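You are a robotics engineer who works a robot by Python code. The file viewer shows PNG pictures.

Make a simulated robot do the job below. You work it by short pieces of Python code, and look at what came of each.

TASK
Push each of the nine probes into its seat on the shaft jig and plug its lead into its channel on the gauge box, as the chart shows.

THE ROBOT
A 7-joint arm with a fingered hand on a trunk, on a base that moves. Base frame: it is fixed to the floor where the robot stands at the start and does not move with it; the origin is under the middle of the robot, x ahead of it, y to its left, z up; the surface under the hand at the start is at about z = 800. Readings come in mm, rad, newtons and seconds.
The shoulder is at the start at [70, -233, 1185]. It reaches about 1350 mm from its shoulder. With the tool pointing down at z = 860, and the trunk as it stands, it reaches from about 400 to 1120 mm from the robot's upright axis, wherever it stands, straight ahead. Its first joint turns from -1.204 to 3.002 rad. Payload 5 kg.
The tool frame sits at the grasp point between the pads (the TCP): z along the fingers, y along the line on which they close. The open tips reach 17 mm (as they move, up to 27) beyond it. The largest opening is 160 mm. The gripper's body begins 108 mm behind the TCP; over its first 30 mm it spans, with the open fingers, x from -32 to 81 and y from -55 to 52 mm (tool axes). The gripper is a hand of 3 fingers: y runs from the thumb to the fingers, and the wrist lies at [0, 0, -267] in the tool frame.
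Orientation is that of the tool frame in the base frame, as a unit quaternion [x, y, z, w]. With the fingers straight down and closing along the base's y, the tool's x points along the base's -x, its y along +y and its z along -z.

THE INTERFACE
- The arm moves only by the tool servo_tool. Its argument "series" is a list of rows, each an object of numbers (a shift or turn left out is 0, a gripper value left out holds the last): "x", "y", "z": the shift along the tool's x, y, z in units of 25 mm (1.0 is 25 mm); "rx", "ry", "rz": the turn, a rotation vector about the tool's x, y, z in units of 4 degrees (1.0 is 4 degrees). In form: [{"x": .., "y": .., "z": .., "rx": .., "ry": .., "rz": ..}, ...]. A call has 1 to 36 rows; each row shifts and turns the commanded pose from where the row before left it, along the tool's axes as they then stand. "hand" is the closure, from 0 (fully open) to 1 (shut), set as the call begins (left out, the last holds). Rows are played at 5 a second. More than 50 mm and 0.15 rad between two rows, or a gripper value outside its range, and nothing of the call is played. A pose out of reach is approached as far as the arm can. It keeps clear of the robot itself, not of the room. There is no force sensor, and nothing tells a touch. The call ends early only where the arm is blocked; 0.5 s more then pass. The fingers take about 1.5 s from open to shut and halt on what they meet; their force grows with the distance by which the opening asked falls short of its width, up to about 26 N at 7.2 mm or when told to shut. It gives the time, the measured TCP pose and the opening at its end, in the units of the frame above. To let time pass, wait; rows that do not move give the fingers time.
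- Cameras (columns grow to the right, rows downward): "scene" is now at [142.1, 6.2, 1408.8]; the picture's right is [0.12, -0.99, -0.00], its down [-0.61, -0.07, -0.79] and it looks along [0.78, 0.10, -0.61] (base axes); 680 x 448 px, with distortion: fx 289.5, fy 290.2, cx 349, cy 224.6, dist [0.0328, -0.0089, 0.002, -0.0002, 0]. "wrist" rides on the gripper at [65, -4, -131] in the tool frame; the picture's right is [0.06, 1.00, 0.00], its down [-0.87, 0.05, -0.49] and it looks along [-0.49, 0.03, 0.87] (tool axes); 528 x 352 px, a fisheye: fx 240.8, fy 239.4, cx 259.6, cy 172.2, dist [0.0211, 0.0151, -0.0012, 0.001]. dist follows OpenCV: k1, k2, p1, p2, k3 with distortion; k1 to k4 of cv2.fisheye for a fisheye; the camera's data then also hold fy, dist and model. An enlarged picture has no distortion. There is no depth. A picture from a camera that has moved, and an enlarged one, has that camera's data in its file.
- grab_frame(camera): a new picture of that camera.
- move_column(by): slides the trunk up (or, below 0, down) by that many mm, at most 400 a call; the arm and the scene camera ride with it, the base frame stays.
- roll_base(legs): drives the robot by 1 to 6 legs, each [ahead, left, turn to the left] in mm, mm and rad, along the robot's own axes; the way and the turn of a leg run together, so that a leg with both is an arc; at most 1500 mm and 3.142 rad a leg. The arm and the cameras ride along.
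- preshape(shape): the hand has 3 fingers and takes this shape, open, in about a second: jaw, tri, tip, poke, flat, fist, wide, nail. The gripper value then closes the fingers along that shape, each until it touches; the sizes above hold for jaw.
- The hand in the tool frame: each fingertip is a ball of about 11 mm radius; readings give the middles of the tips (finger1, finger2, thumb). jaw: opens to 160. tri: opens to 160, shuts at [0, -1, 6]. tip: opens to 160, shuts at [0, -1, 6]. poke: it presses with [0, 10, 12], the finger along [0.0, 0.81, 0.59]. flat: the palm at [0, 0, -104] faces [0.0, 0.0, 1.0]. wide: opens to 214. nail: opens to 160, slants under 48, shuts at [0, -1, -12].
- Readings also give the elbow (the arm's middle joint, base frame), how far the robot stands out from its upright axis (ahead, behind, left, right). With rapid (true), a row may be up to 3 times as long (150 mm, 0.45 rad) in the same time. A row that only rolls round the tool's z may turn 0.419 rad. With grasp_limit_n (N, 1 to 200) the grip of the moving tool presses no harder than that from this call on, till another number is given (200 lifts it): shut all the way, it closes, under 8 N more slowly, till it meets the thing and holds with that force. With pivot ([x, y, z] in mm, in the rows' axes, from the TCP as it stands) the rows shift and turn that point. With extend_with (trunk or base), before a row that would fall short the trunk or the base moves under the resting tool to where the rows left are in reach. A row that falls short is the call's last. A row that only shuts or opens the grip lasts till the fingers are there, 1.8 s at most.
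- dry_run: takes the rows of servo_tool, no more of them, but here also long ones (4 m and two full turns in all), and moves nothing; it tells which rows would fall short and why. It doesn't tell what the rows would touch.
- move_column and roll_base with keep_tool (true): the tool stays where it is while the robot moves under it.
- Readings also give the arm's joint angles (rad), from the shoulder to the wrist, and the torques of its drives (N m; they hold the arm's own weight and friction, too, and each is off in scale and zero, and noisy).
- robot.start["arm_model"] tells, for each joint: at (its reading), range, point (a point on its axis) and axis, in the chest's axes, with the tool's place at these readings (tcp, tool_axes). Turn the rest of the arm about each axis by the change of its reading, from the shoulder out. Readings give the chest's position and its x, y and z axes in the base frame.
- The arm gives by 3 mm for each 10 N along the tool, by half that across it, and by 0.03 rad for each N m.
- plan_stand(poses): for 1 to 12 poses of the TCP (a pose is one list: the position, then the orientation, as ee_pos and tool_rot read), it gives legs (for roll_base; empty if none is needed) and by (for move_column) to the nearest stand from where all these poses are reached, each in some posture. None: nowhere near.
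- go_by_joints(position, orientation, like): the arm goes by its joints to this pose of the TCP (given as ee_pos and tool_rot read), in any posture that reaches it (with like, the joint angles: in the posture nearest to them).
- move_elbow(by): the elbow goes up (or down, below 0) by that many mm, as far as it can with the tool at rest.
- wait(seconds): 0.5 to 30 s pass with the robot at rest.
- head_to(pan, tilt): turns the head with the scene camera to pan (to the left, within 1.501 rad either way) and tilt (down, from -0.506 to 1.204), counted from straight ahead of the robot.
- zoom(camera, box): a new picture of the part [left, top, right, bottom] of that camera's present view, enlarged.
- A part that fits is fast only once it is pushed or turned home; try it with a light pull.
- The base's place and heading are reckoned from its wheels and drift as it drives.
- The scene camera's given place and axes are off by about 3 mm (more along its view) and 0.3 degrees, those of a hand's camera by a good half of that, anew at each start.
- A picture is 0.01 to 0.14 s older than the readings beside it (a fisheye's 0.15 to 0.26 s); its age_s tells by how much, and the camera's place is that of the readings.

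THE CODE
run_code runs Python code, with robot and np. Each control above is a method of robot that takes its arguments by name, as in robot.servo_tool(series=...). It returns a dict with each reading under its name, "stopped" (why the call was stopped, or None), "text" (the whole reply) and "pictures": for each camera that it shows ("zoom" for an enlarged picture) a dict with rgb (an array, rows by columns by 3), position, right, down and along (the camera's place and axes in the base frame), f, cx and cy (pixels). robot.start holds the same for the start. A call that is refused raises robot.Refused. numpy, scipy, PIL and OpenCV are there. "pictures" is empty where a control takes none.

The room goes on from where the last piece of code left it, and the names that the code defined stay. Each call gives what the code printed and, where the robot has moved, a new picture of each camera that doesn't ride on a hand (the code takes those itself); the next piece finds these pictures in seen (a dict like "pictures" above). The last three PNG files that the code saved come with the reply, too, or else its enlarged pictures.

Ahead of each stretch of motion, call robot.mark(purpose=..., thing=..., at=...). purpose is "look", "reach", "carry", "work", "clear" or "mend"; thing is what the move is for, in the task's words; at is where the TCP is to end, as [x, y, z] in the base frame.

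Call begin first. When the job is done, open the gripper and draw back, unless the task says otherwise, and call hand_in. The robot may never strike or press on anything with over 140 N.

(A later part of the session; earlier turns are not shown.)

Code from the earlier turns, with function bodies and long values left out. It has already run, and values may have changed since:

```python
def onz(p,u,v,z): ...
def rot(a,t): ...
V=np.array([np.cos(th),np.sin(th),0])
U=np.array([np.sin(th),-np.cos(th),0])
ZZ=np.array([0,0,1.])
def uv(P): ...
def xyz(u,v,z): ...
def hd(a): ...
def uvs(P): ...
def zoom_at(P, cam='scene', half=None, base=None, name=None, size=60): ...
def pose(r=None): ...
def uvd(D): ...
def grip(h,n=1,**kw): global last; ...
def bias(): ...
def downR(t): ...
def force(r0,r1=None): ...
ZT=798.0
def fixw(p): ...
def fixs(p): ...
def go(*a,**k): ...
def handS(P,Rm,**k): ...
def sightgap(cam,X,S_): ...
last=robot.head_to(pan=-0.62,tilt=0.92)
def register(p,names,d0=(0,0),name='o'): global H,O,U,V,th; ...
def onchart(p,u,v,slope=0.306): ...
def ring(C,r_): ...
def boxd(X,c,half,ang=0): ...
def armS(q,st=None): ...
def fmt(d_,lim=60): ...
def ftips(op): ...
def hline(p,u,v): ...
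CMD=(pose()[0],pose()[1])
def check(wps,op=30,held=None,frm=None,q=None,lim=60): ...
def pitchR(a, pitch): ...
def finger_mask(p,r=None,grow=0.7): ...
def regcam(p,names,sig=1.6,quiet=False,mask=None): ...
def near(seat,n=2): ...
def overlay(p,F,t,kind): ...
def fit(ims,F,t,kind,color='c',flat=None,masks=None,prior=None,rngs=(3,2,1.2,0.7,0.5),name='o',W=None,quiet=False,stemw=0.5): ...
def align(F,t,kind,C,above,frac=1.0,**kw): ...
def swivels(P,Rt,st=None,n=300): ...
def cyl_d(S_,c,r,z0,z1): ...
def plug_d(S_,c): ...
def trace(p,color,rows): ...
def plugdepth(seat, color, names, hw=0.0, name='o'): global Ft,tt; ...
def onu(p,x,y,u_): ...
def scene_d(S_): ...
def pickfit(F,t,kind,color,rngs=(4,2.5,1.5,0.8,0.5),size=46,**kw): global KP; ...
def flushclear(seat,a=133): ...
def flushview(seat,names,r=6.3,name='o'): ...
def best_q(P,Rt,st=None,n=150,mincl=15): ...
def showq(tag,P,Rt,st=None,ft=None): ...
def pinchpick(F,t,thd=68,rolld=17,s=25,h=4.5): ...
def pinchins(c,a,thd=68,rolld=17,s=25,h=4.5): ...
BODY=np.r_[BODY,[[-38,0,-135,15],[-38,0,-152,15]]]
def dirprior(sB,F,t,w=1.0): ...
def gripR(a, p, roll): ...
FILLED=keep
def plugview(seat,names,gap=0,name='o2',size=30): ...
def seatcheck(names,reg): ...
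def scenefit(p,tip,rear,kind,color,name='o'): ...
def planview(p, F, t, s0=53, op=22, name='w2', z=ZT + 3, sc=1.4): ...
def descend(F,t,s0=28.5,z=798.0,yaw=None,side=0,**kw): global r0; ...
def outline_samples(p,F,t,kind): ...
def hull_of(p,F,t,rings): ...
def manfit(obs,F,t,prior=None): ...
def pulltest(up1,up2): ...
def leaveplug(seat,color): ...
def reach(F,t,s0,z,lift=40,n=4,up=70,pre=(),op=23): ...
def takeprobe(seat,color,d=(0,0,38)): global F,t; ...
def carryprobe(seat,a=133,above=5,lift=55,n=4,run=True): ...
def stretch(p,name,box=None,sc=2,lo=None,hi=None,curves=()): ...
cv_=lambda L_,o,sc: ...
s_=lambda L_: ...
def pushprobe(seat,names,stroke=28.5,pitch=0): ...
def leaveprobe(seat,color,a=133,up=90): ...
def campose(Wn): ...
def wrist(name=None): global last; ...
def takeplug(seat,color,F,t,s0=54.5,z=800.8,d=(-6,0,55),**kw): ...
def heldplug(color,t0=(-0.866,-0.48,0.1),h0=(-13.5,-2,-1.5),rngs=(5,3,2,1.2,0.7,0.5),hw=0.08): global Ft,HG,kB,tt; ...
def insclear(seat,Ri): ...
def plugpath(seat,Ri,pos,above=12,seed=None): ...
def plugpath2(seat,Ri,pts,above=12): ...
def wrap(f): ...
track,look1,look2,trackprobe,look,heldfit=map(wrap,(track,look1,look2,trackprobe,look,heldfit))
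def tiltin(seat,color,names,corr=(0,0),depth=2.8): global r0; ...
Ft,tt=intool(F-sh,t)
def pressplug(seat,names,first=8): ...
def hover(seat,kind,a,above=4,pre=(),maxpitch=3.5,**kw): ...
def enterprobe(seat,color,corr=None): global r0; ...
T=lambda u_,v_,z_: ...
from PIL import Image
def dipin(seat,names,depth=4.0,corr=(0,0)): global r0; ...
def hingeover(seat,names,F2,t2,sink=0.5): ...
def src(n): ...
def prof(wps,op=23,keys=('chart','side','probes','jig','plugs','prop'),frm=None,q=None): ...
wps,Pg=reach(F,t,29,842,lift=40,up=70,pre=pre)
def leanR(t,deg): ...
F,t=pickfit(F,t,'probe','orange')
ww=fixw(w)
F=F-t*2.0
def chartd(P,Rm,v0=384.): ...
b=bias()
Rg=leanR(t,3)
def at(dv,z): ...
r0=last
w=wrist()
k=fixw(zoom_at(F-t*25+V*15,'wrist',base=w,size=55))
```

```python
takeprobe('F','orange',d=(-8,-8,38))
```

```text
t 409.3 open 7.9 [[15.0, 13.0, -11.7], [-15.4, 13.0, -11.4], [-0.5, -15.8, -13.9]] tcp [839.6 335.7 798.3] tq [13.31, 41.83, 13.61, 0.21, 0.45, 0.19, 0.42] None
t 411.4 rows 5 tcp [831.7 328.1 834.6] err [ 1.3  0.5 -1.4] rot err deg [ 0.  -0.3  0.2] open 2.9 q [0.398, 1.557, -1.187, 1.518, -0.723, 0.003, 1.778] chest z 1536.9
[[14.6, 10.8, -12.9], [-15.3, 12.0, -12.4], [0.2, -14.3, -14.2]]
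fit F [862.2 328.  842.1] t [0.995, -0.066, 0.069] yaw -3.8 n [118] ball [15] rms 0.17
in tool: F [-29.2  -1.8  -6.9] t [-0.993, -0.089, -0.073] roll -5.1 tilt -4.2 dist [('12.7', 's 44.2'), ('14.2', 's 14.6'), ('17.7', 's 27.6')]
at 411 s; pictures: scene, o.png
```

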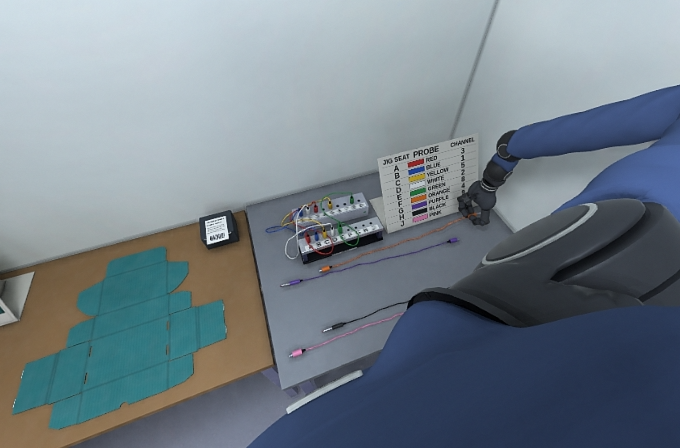

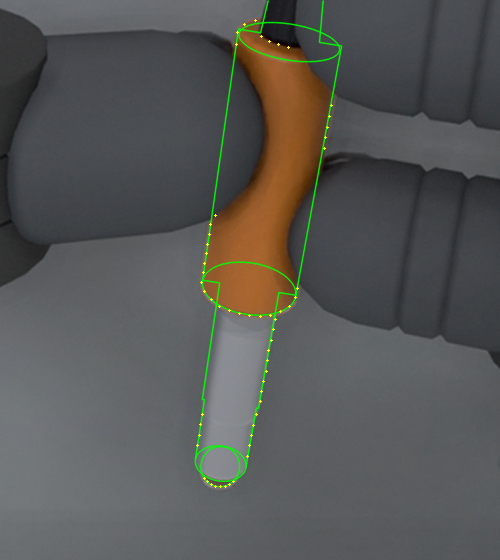

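```python
z=robot.zoom(camera='scene',box=[318,188,388,262])['pictures']['zoom']
Image.fromarray(z['rgb']).resize((z['rgb'].shape[1]*2,z['rgb'].shape[0]*2),Image.LANCZOS).save('z.png');print(z['rgb'].shape)
zF=fixs(z)
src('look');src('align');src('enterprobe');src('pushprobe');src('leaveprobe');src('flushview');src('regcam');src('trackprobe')
```

```text
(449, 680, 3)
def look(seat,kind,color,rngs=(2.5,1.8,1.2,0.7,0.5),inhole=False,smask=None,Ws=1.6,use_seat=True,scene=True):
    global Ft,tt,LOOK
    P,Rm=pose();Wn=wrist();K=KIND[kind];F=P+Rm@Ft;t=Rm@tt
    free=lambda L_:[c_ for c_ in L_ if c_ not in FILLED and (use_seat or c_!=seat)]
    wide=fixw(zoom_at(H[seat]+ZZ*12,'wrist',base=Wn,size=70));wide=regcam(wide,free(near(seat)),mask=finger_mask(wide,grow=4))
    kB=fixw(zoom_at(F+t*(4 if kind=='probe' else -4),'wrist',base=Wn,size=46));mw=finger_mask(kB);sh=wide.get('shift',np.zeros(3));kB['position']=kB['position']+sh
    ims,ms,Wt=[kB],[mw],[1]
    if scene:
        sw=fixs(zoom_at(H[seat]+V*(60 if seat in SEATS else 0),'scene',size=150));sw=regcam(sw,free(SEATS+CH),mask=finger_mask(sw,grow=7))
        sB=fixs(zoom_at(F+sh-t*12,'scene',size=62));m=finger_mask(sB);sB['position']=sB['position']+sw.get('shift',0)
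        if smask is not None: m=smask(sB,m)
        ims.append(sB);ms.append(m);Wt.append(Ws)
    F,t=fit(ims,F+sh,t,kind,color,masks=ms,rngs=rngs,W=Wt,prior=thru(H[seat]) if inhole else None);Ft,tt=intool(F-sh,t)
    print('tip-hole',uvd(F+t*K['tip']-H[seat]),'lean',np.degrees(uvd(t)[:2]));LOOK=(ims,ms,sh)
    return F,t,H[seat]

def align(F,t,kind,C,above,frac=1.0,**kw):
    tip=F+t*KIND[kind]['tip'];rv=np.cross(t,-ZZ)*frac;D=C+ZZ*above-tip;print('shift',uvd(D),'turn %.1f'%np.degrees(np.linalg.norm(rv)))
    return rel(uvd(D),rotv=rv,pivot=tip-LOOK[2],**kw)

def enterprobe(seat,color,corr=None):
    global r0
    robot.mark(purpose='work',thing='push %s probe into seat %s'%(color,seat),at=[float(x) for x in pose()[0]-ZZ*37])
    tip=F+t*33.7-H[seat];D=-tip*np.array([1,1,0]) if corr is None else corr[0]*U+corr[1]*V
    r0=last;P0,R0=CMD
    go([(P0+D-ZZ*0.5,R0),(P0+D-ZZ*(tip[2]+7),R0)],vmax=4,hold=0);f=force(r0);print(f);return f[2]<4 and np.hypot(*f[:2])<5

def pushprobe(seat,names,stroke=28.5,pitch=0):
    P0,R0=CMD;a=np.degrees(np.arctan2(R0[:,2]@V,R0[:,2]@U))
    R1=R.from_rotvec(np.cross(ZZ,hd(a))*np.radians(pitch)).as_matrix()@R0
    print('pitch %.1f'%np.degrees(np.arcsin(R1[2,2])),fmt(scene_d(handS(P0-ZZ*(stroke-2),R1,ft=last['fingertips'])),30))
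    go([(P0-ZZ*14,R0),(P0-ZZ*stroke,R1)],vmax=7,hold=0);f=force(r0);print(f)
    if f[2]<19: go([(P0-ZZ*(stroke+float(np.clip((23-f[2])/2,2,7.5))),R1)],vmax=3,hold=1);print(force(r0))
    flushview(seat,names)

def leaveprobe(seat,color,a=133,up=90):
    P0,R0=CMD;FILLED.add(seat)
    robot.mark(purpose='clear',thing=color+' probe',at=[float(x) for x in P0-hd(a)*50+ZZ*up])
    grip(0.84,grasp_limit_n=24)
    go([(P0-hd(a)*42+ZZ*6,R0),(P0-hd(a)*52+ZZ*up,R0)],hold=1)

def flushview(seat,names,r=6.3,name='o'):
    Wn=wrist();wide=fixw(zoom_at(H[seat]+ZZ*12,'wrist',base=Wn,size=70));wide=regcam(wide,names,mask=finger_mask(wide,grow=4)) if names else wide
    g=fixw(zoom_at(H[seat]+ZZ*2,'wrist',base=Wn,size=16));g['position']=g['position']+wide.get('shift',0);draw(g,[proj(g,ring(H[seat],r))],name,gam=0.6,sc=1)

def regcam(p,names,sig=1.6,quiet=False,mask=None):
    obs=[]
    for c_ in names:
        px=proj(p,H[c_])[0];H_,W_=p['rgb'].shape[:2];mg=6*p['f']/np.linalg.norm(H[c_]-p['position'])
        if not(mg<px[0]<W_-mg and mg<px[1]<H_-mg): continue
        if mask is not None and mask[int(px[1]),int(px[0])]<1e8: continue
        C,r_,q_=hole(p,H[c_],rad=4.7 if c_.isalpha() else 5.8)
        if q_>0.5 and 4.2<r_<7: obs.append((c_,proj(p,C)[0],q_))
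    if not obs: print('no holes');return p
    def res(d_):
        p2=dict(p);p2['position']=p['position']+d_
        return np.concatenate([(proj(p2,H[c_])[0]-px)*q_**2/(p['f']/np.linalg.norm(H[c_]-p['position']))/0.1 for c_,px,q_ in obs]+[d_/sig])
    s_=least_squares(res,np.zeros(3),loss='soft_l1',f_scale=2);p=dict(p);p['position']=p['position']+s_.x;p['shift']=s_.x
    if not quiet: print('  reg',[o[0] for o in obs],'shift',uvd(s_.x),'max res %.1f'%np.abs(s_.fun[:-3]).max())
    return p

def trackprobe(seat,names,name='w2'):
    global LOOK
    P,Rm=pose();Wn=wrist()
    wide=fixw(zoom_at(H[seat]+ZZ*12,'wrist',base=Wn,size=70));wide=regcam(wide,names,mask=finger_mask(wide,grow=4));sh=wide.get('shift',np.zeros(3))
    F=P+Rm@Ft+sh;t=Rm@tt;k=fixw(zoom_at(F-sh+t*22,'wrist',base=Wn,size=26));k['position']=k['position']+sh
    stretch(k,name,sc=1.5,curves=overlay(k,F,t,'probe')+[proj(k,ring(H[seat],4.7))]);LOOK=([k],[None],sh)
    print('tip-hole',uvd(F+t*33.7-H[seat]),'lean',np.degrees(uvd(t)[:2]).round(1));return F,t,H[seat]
at 411 s; pictures: z.png
```

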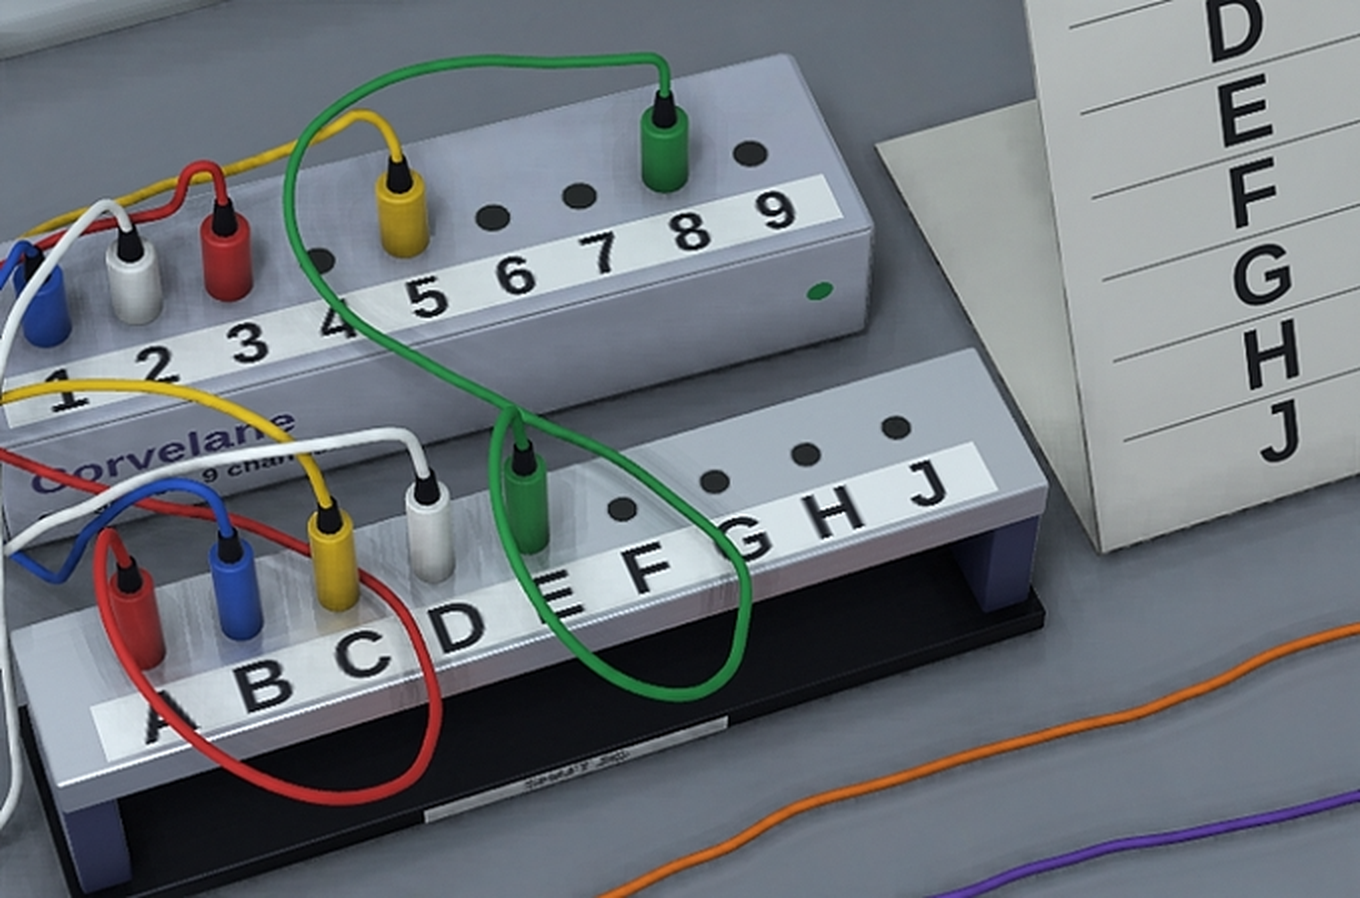

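```python
wps=carryprobe('F',a=133,lift=90,run=False)
wps=[(w[0]-V*d,w[1]) for w,d in zip(wps,[35,45,30]+[0]*5)]
check(wps,op=4,lim=70,held=(Ft,tt))
for w in wps: print(uv(w[0]),uvd(w[1][:,2]*100))
go(wps,dry=True,wmax=0.148);
```

```text
rows 16 hand {'table': 47, 'jig': 37, 'chart': 39, 'probes': 17, 'prop': 59} arm {'table': 79, 'side': 55, 'jig': 117} joint margin 0.40 q end [0.33, 1.16, -1.53, 1.67, 1.06, 0.29, 2.57] elbow [ 778.   43. 1294.]
rows 16 hand {'table': 47, 'jig': 3, 'chart': 42, 'probes': 17} arm {'table': 79, 'side': 54, 'jig': 117} joint margin 0.39 q end [0.36, 1.16, -1.57, 1.67, 1.08, 0.29, 2.58] elbow [ 776.   50. 1297.]
[710.6 313.1 942. ] [-26.7  32.9 -90.6]
[ 590.8  323.5 1003. ] [-51.3  53.9 -66.8]
[ 471.  359. 1019.] [-66.7  67.1 -32.4]
[351.2 409.5 990. ] [-68.1  73.    6.1]
[345.8 415.4 943. ] [-68.1  73.    6.1]
dry 16 every row is in reach
fingertips at the last pose, as now bent (base frame): [[932.0, 96.0, 958.0], [937.0, 97.0, 928.0], [913.0, 111.0, 941.0]]
at 411 s; pictures: scene
```

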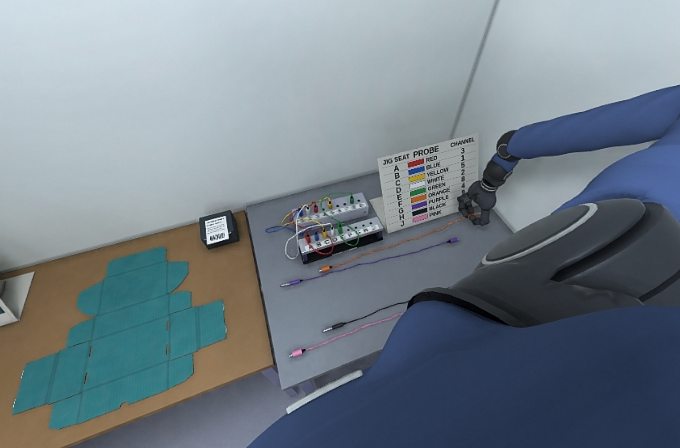

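```python
go(wps,hold=2,wmax=0.148);print(uv(last['elbow']))
F,t,C=look('F','probe','orange')
```

```text
t 415.3 rows 18 tcp [347.6 414.9 944.7] err [ 1.9 -0.4  1.7] rot err deg [ 0.2 -0.1 -0.1] open 3.1 q [0.393, 1.171, -1.602, 1.688, 1.089, 0.274, 2.571] chest z 1532.4
[ 776.7   49.3 1300. ]
  reg ['F', 'G', 'H'] shift [ 0.6  1.  -1.2] max res 0.6
  reg ['G', 'H', '4', '6', '7', '9'] shift [0.1 0.1 0.1] max res 0.2
fit F [352.6 413.3 914.3] t [0.008, 0.006, -1.0] yaw 36.3 n [120, 44] ball [15, 0] rms 0.12
in tool: F [-28.2  -1.8  -7.9] t [-0.995, -0.081, -0.066] roll -4.6 tilt -3.8 dist [('11.5', 's 44.2'), ('13.8', 's 13.7'), ('16.9', 's 26.9')]
tip-hole [2.6 2.4 5.2] lean [0.5 0.3]
at 416 s; pictures: scene, o.png
```

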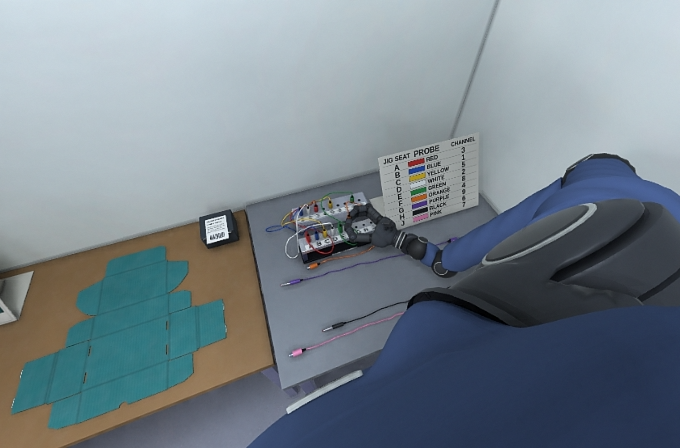

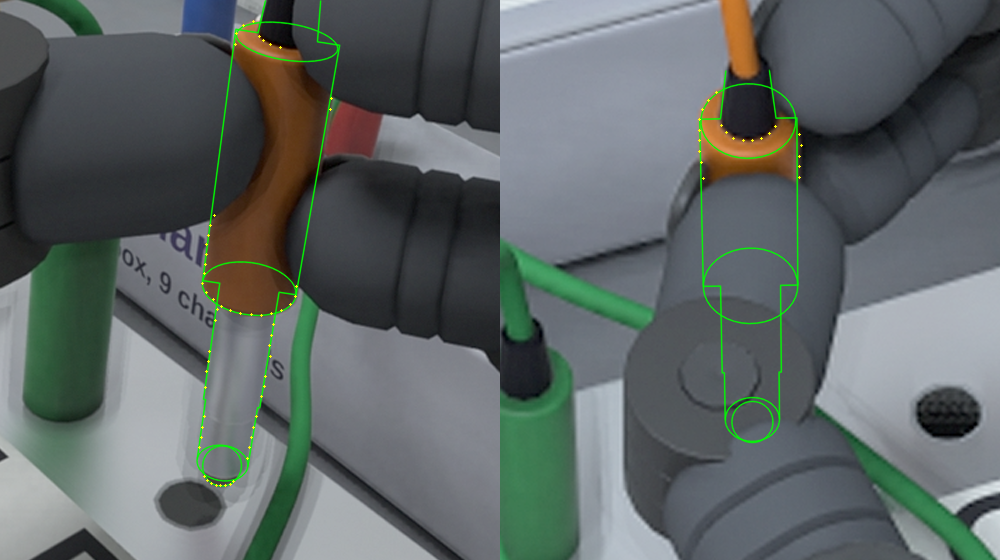

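```python
align(F,t,'probe',C,3.0,frac=0.4,hold=2,vmax=8)
F,t,C=look('F','probe','orange')
```

```text
shift [-2.6 -2.4 -2.2] turn 0.2
t 416.9 rows 4 tcp [345.8 413.3 941.5] err [2.5 0.2 0.7] rot err deg [-0.  -0.3 -0. ] open 3.1 q [0.389, 1.168, -1.602, 1.689, 1.089, 0.272, 2.564] chest z 1532.4
  reg ['F', 'G', 'H'] shift [0.1 0.5 0.3] max res 0.6
  reg ['G', 'H', '4', '6', '7', '9'] shift [0.1 0.1 0.1] max res 0.4
fit F [350.4 411.8 912. ] t [0.012, 0.014, -1.0] yaw 49.6 n [127, 45] ball [14, 0] rms 0.15
in tool: F [-28.3  -1.8  -7.8] t [-0.996, -0.071, -0.062] roll -4.1 tilt -3.6 dist [('11.8', 's 44.3'), ('13.9', 's 13.7'), ('16.6', 's 27.1')]
tip-hole [0.6 1.1 2.9] lean [0.7 0.8]
at 417 s; pictures: scene, o.png
```

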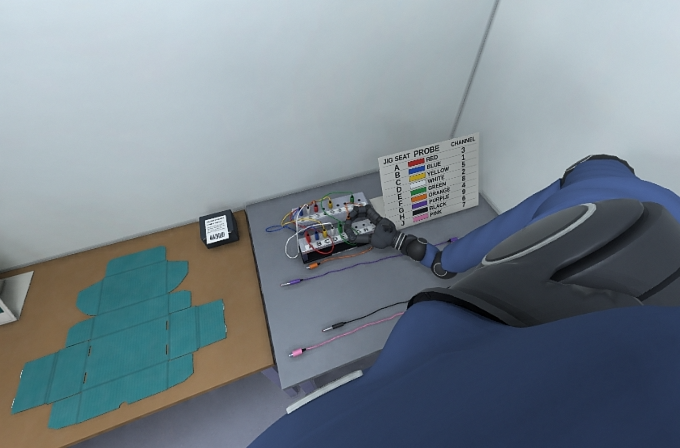

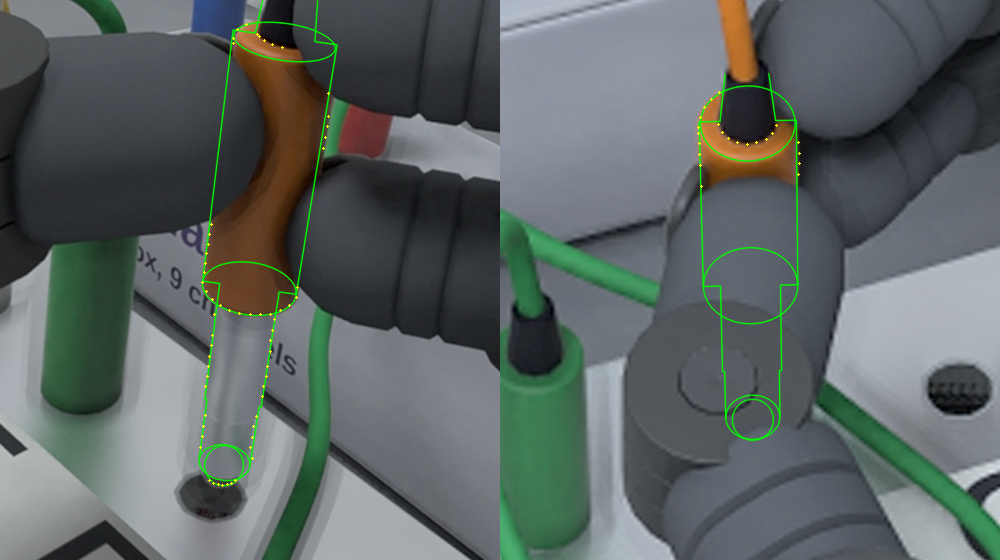

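```python
ok=enterprobe('F','orange');print(ok)
if ok: pushprobe('F',['G','H'],stroke=29,pitch=2)
else: trackprobe('F',['G','H'])
```

```text
t 418.3 rows 5 tcp [344.7 414.  931.9] err [2. 2. 1.] rot err deg [-0.  -0.2 -0.2] open 2.8 q [0.38, 1.152, -1.599, 1.667, 1.094, 0.279, 2.569] chest z 1532.4
[-0.3  0.4 -0.3]
True
pitch 1.5 {'jig': 1, 'probes': 12}
t 419.9 rows 6 tcp [346.3 412.5 906.7] err [3.5 0.5 4.8] rot err deg [ 0.4 -0.5 -0.3] open 1.7 q [0.386, 1.124, -1.618, 1.618, 1.091, 0.276, 2.585] chest z 1533.8
[0.3 0.8 9.4]
t 421.2 rows 5 tcp [345.7 412.8 904.9] err [3.  0.8 9.8] rot err deg [ 0.3 -0.6 -0.2] open 1.7 q [0.384, 1.121, -1.614, 1.611, 1.089, 0.276, 2.587] chest z 1534.1
[ 0.6 -1.7 25.1]
  reg ['G', 'H'] shift [-1.   1.1 -0.6] max res 0.4
at 421 s; pictures: scene, o.png
```

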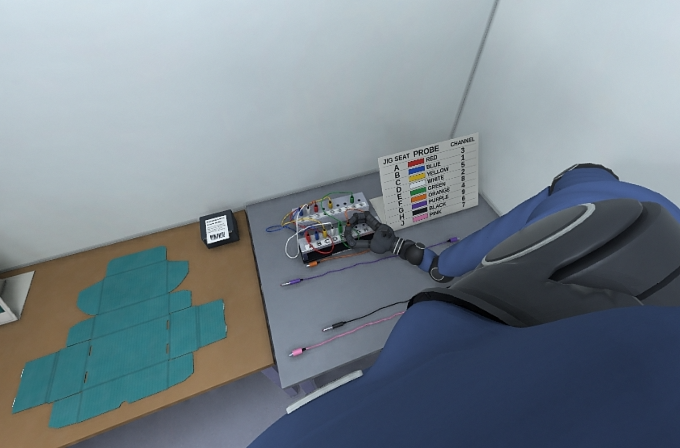

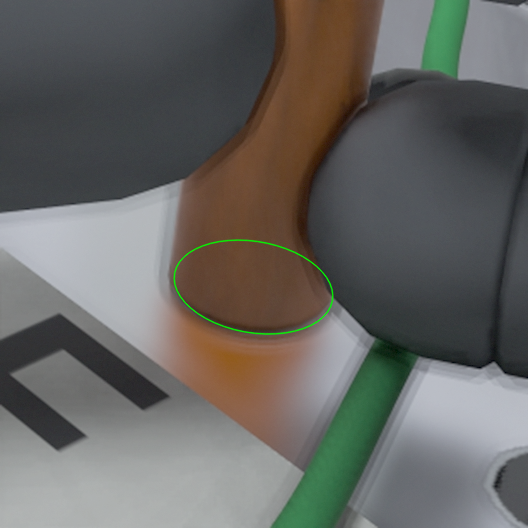

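```python
pulltest(9,4);flushview('F',['G','H'])
```

```text
unloaded [1.8 0.  0.3] [346.3 412.5 905.4]
pull [ 2.1  1.  -2.1] [346.4 412.1 905.7]
  reg ['G', 'H'] shift [-0.5  0.9 -0.4] max res 0.7
at 423 s; pictures: scene, o.png
```

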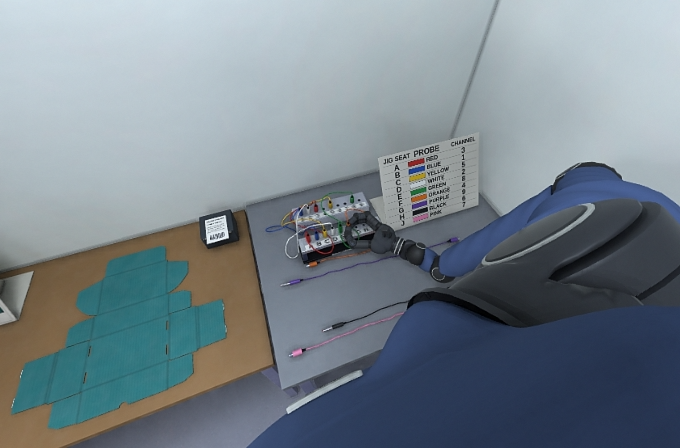

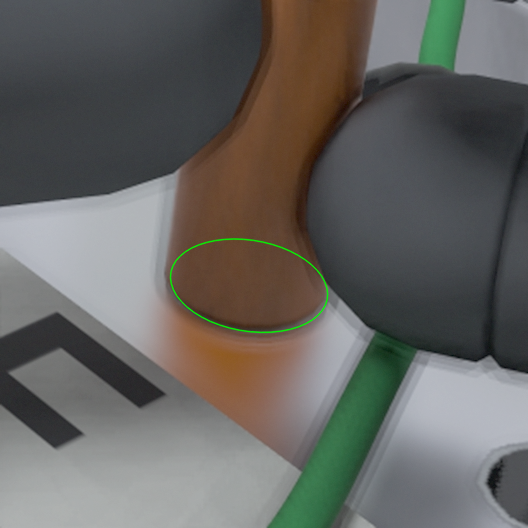

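```python
def views(box=(275,170,455,290),wr=True):
    global zS
    z=robot.zoom(camera='scene',box=list(box))['pictures']['zoom'];zS=fixs(z)
    Image.fromarray(z['rgb']).resize((1360,898),Image.LANCZOS).save('z.png')
    if wr:
        w=wrist();Image.fromarray(w['rgb']).resize((1056,704),Image.LANCZOS).save('w.png');return w
w=views()
```

```text
at 423 s; pictures: z.png, w.png
```

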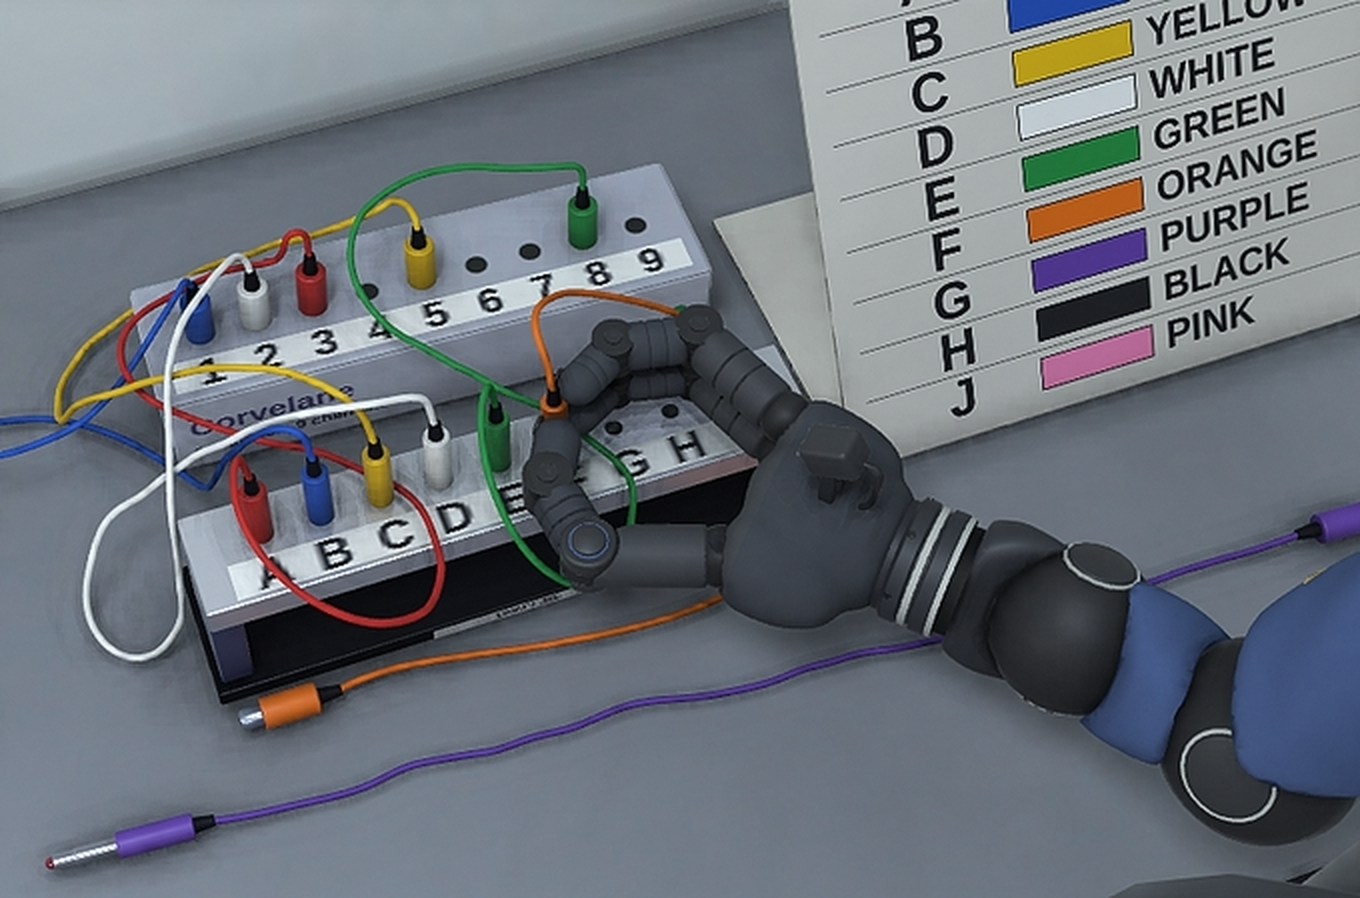

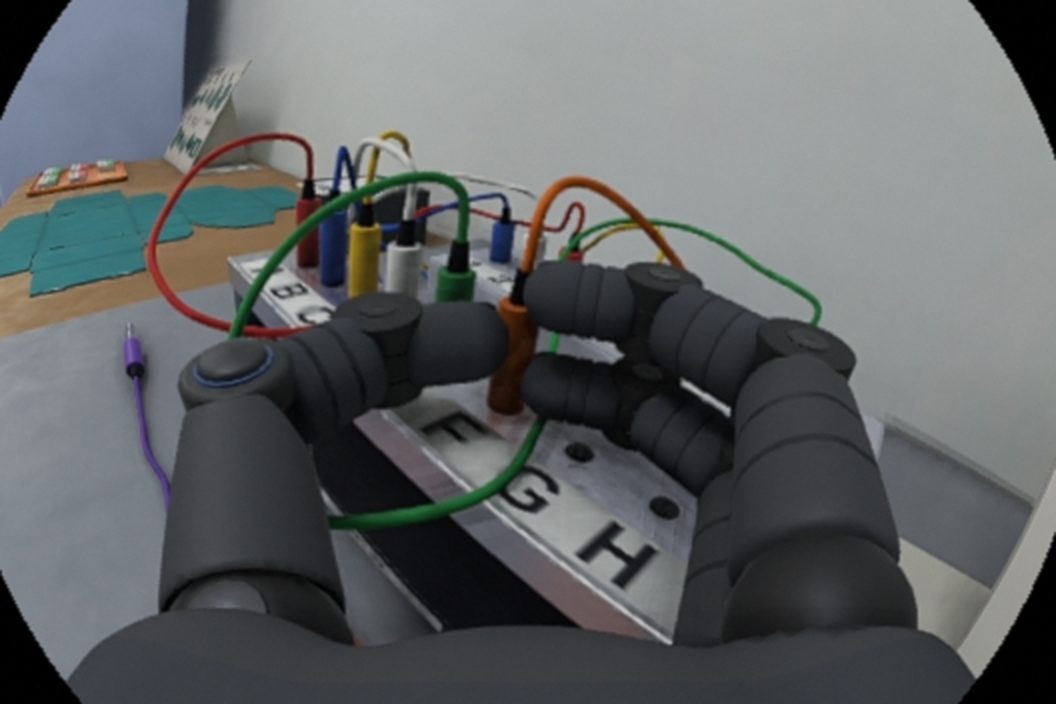

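```python
P0,R0=CMD;FILLED.add('F')
robot.mark(purpose='clear',thing='orange probe',at=[float(x) for x in P0-hd(133)*55+ZZ*110])
grip(0.85,grasp_limit_n=24)
go([(P0-hd(133)*8+ZZ*8,R0),(P0-hd(133)*42+ZZ*14,R0),(P0-hd(133)*55+ZZ*110,R0)],hold=1)
w=views()
```

```text
t 424.4 open 24.1 [[15.4, 22.3, -12.1], [-13.9, 21.9, -12.1], [0.2, -23.9, -13.0]] tcp [343.7 412.9 906.3] tq [16.52, 29.26, 10.39, 7.27, 3.13, 0.77, 0.43] None
t 425.9 rows 6 tcp [ 382.7  371.7 1016. ] err [ 2.4 -0.1 -0. ] rot err deg [ 0.1 -0.3 -0.1] open 24.1 q [0.384, 1.344, -1.625, 1.894, 1.075, 0.255, 2.524] chest z 1534.6
at 426 s; pictures: scene, z.png, w.png
```

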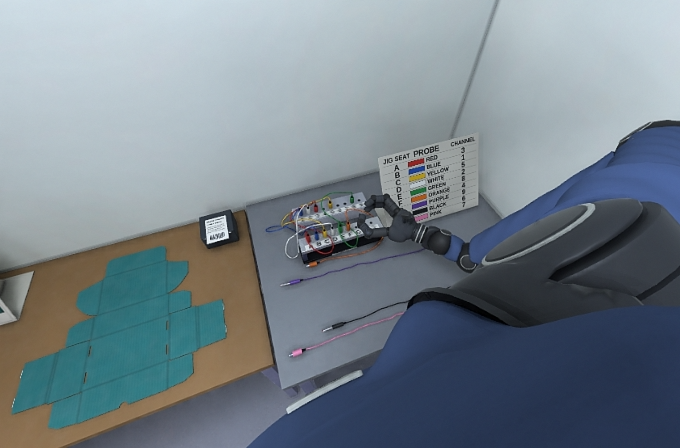

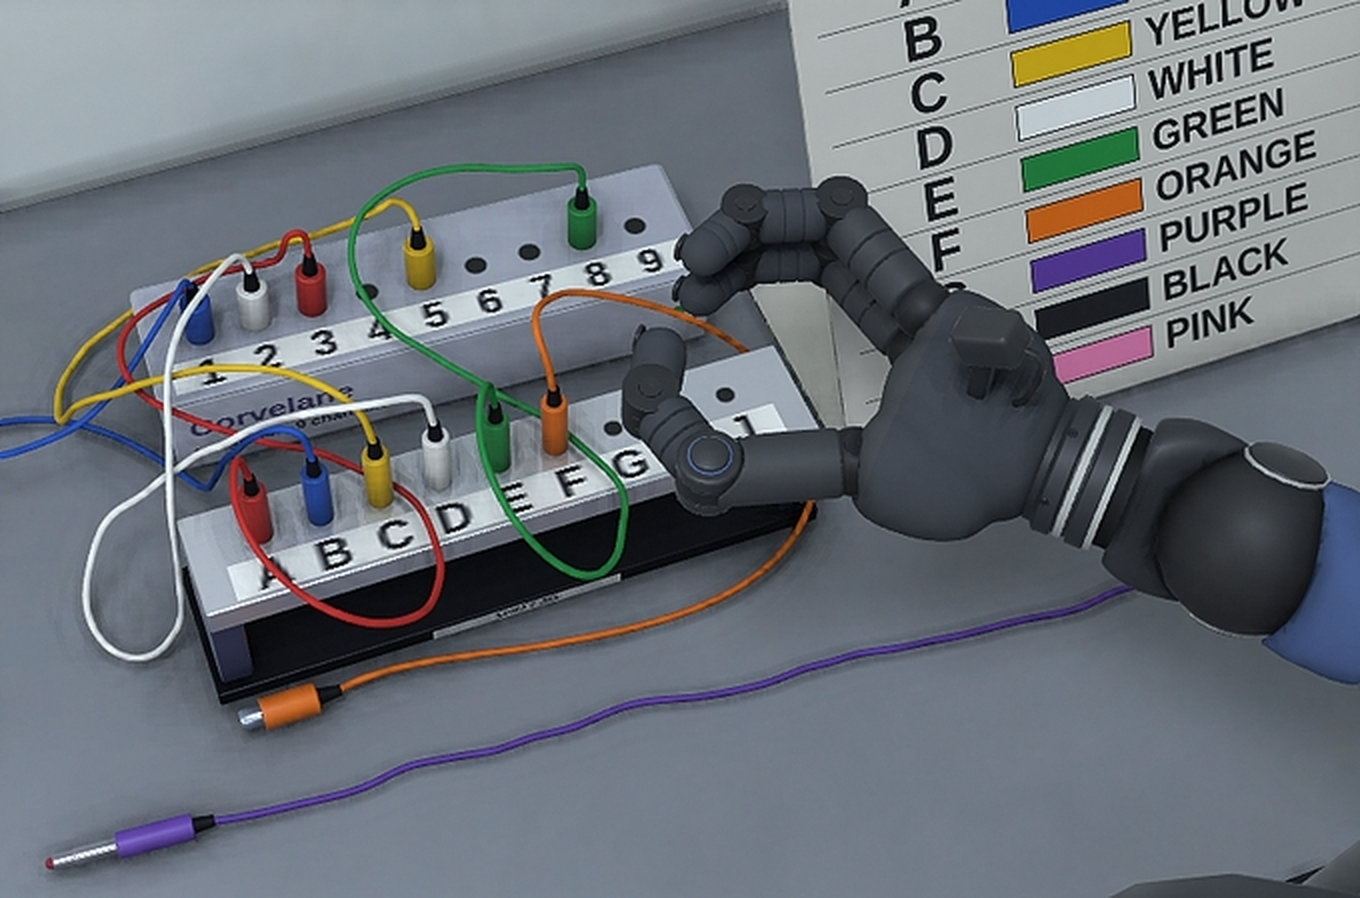

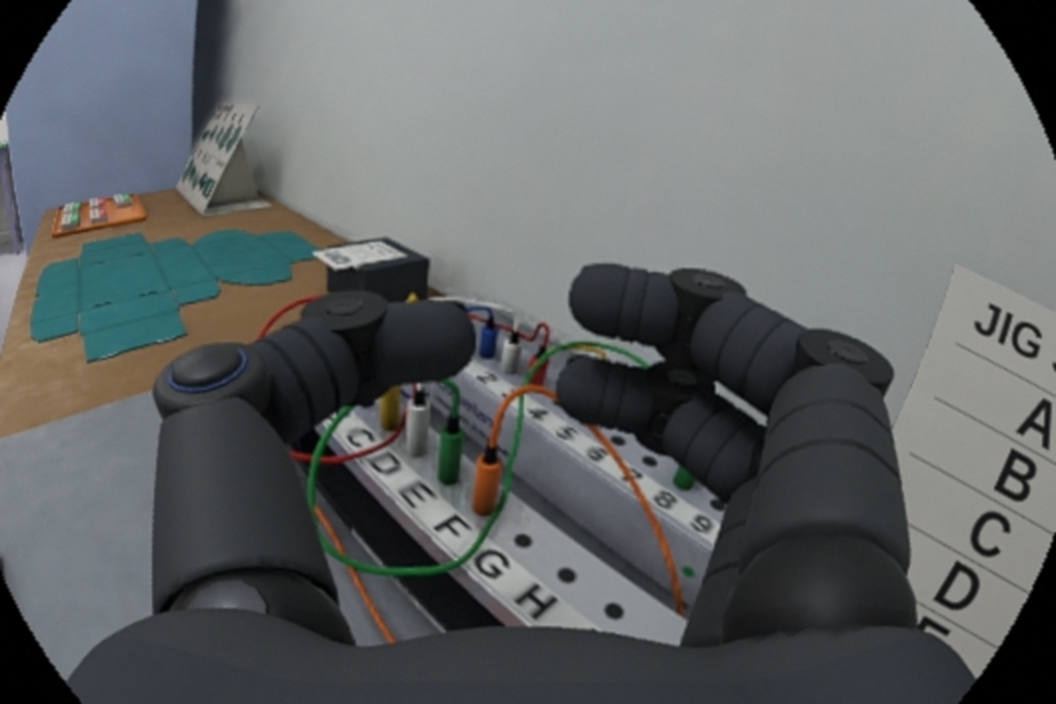

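```python
F,t=scenefit(zS,(240/2,718/2),(341/2,688/2),'plug','orange')
for px in [(345,687),(420,662),(500,652),(600,635),(700,603),(770,565)]: print('lead',uv(onz(zS,px[0]/2,px[1]/2,ZT+2)))
for px in [(220,703),(500,615),(817,516)]: print('base',uv(onz(zS,px[0]/2,px[1]/2,ZT)))
for px in [(50,862),(215,821),(400,770),(600,715),(800,668),(1000,620)]: print('purple',uv(onz(zS,px[0]/2,px[1]/2,ZT+3)))
for px in [(85,600),(140,660),(178,620)]: print('white',uv(onz(zS,px[0]/2,px[1]/2,ZT+2)))
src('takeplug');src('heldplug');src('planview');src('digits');print(BODY)
```

```text
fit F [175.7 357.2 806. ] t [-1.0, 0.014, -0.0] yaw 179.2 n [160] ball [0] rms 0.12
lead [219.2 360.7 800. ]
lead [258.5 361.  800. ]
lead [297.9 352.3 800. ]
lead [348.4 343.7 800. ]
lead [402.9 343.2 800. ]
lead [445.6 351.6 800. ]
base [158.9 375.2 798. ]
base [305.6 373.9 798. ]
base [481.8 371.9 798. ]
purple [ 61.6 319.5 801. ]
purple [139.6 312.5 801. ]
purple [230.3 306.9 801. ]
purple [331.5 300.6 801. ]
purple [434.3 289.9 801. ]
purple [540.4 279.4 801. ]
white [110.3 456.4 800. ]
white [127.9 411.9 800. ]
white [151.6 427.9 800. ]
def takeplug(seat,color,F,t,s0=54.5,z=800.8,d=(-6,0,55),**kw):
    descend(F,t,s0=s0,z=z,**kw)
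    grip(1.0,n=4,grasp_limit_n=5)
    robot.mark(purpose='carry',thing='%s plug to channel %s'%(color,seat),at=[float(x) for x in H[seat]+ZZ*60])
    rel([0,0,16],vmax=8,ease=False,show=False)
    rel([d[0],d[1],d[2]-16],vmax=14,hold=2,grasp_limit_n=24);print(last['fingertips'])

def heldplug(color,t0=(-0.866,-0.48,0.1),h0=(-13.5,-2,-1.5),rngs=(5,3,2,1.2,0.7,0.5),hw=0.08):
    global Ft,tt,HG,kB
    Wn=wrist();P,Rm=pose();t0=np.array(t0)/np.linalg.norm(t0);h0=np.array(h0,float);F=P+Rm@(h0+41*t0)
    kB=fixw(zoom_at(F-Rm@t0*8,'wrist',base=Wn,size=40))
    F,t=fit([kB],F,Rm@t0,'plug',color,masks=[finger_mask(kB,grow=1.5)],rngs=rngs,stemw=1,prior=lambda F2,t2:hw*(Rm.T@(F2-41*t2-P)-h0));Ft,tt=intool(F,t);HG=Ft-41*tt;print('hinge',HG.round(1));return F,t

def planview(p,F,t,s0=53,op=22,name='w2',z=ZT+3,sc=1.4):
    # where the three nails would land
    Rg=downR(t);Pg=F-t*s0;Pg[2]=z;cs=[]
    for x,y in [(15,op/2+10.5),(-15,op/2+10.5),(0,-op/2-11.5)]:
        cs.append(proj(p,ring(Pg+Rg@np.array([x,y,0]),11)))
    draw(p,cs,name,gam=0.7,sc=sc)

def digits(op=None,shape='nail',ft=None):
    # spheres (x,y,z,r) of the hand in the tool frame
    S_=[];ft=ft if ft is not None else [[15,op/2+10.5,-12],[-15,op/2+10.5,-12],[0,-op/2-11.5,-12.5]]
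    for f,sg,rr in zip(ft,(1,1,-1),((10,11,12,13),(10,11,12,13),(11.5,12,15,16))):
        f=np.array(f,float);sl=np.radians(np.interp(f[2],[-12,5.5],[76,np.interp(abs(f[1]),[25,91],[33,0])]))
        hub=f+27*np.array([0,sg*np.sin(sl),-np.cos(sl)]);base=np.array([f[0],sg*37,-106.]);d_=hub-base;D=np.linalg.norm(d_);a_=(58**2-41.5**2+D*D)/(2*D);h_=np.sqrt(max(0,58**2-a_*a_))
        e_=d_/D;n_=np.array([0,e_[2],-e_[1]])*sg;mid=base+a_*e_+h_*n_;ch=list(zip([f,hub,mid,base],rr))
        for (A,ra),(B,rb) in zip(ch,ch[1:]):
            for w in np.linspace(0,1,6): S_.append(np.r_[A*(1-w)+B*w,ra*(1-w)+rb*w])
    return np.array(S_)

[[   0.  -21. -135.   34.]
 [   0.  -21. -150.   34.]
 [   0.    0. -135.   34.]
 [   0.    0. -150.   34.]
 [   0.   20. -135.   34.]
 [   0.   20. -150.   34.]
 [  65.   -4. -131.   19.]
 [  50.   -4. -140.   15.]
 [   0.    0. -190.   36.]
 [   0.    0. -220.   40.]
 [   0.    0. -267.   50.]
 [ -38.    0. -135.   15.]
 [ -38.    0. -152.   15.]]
at 426 s; pictures: o.png
```

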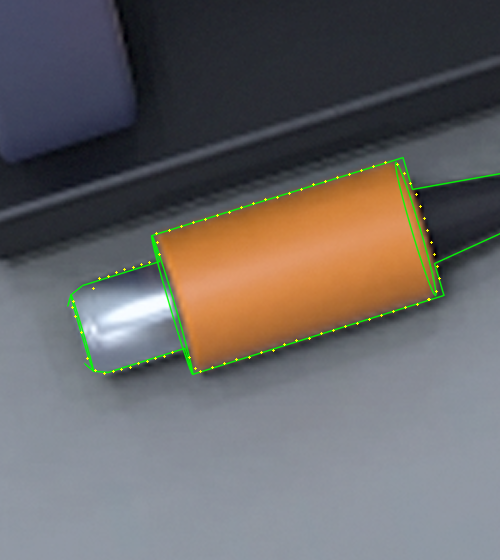

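```python
FO,tO=F,t
F,t=scenefit(zS,(48/2,862/2),(215/2,821/2),'probe','purple')
wps,Pg=reach(F,t,29,838,lift=60,up=70)
for w in wps: print(uv(w[0]),uvd(w[1][:,2]*100))
P=Pg.copy();P[2]=799;print(fmt(scene_d(handS(P,downR(t),ft=ftips(23))),80))
go(wps,dry=True,wmax=0.148);
```

```text
fit F [ 93.2 314.9 804.3] t [-0.997, 0.075, 0.0] yaw 175.7 n [238] ball [30] rms 0.09
rows 30 hand {'table': 40, 'jig': 22, 'probes': 40} arm {'side': 78} joint margin 0.23 q end [1.19, 0.67, -1.83, 1.87, -1.17, -0.42, -0.08] elbow [ 519.  324. 1358.]
[ 315.7  357.  1034. ] [-84.8  46.4 -25.7]
[ 251.2  342.3 1022. ] [-83.3   8.3 -54.8]
[186.6 327.5 980. ] [-51.4 -14.5 -84.6]
[122.1 312.7 908. ] [   0.    0. -100.]
[122.1 312.7 838. ] [   0.    0. -100.]
{'table': 2, 'jig': 20, 'probes': 61}
dry 29 every row is in reach
fingertips at the last pose, as now bent (base frame): [[770.0, 297.0, 850.0], [768.0, 327.0, 850.0], [815.0, 317.0, 851.0]]
at 426 s; pictures: scene, o.png
```

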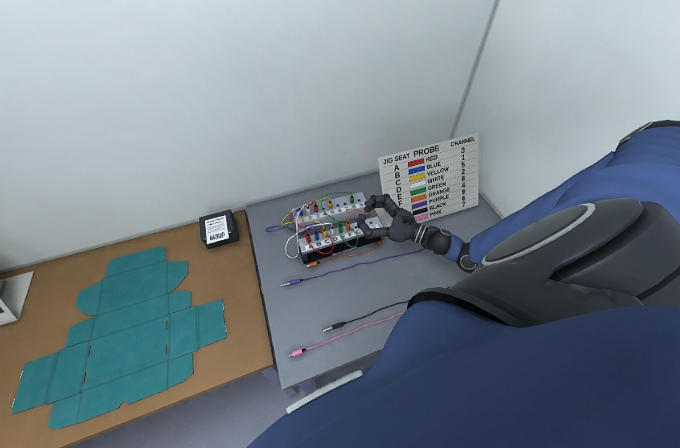

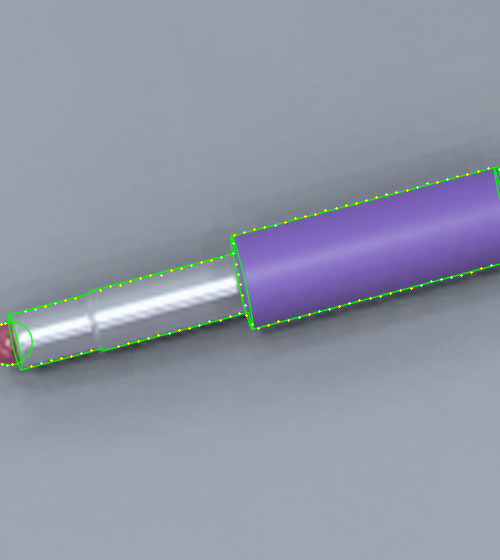

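```python
wps=[(w[0]-V*d,w[1]) for w,d in zip(wps,[15,25,25,8,0])]
robot.mark(purpose='reach',thing='purple probe',at=[float(x) for x in (Pg[0],Pg[1],799)])
go(wps,hand=0.86,hold=1,wmax=0.148);print(uv(last['elbow']),last['fingertips'])
F,t=pickfit(F,t,'probe','purple')
w=wrist();Image.fromarray(w['rgb']).resize((1056,704),Image.LANCZOS).save('w.png')
```

```text
t 432.1 rows 30 tcp [123.3 312.6 838.4] err [ 1.2 -0.2  0.4] rot err deg [ 0.   0.  -0.1] open 23.6 q [1.22, 0.675, -1.862, 1.89, -1.159, -0.422, -0.061] chest z 1534.2
[ 514.9  326.4 1365.6] [[13.9, 21.9, -12.2], [-13.9, 21.9, -12.1], [-0.4, -23.5, -12.7]]
fit F [ 91.5 312.5 804.3] t [-0.997, 0.075, 0.0] yaw 175.7 n [187] ball [17] rms 0.13
at 432 s; pictures: scene, o.png, w.png
```

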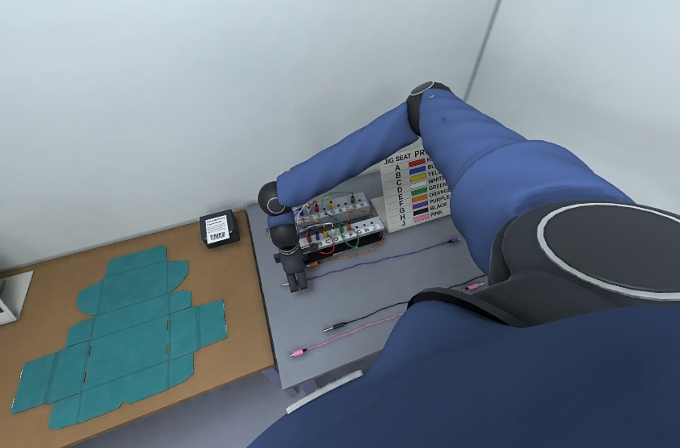

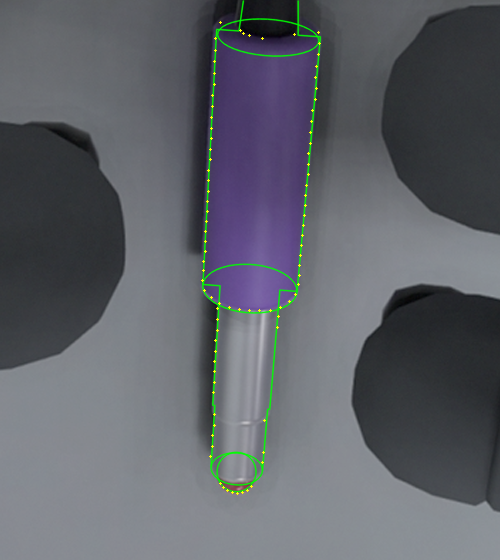

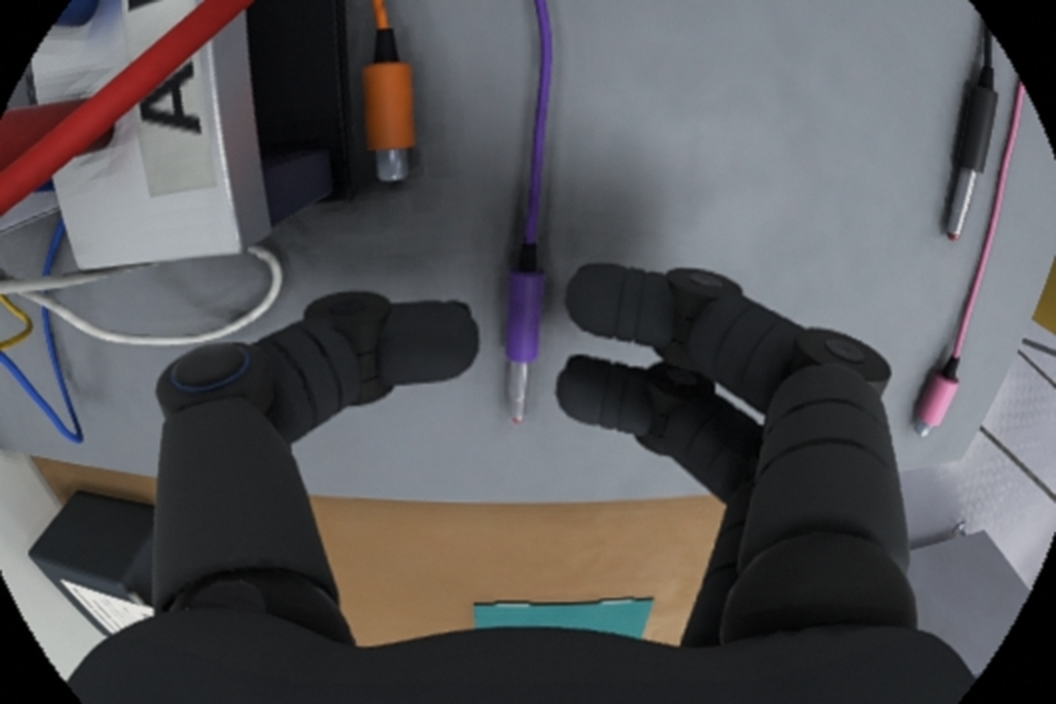

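```python
descend(F,t,s0=28.7,z=798.8)
takeprobe('G','purple',d=(0,-8,38))
```

```text
t 433.3 rows 6 tcp [119.5 309.9 797.6] err [ 1.4  0.4 -0.2] rot err deg [ 0.2  0.  -0.1] open 23.6 q [1.169, 0.651, -1.871, 1.829, -1.108, -0.449, -0.108] chest z 1534.2
force [0.2 0.3 2.3] off [-0.6 -0.4 -6.7]
t 434.6 open 8.6 [[15.6, 12.9, -11.6], [-15.4, 13.6, -12.1], [0.3, -17.0, -13.9]] tcp [119.5 309.6 797.2] tq [41.45, 2.81, 16.16, 6.89, -0.05, 0.22, 0.47] None
t 437.3 rows 5 tcp [120.4 301.3 835.4] err [ 2.4 -0.2 -0.4] rot err deg [ 0.2  0.  -0.1] open 2.3 q [1.211, 0.668, -1.868, 1.902, -1.155, -0.438, -0.044] chest z 1534.7
[[14.9, 10.7, -11.3], [-14.6, 11.4, -11.7], [0.3, -15.1, -12.8]]
fit F [ 93.1 304.8 839.1] t [-0.987, 0.158, 0.0] yaw 170.9 n [128] ball [13] rms 0.06
in tool: F [-28.   -1.8  -4.9] t [-0.997, -0.082, 0.001] roll -4.7 tilt 0.1 dist [('11.0', 's 43.8'), ('13.9', 's 14.4'), ('17.4', 's 27.1')]
at 437 s; pictures: scene, o.png
```

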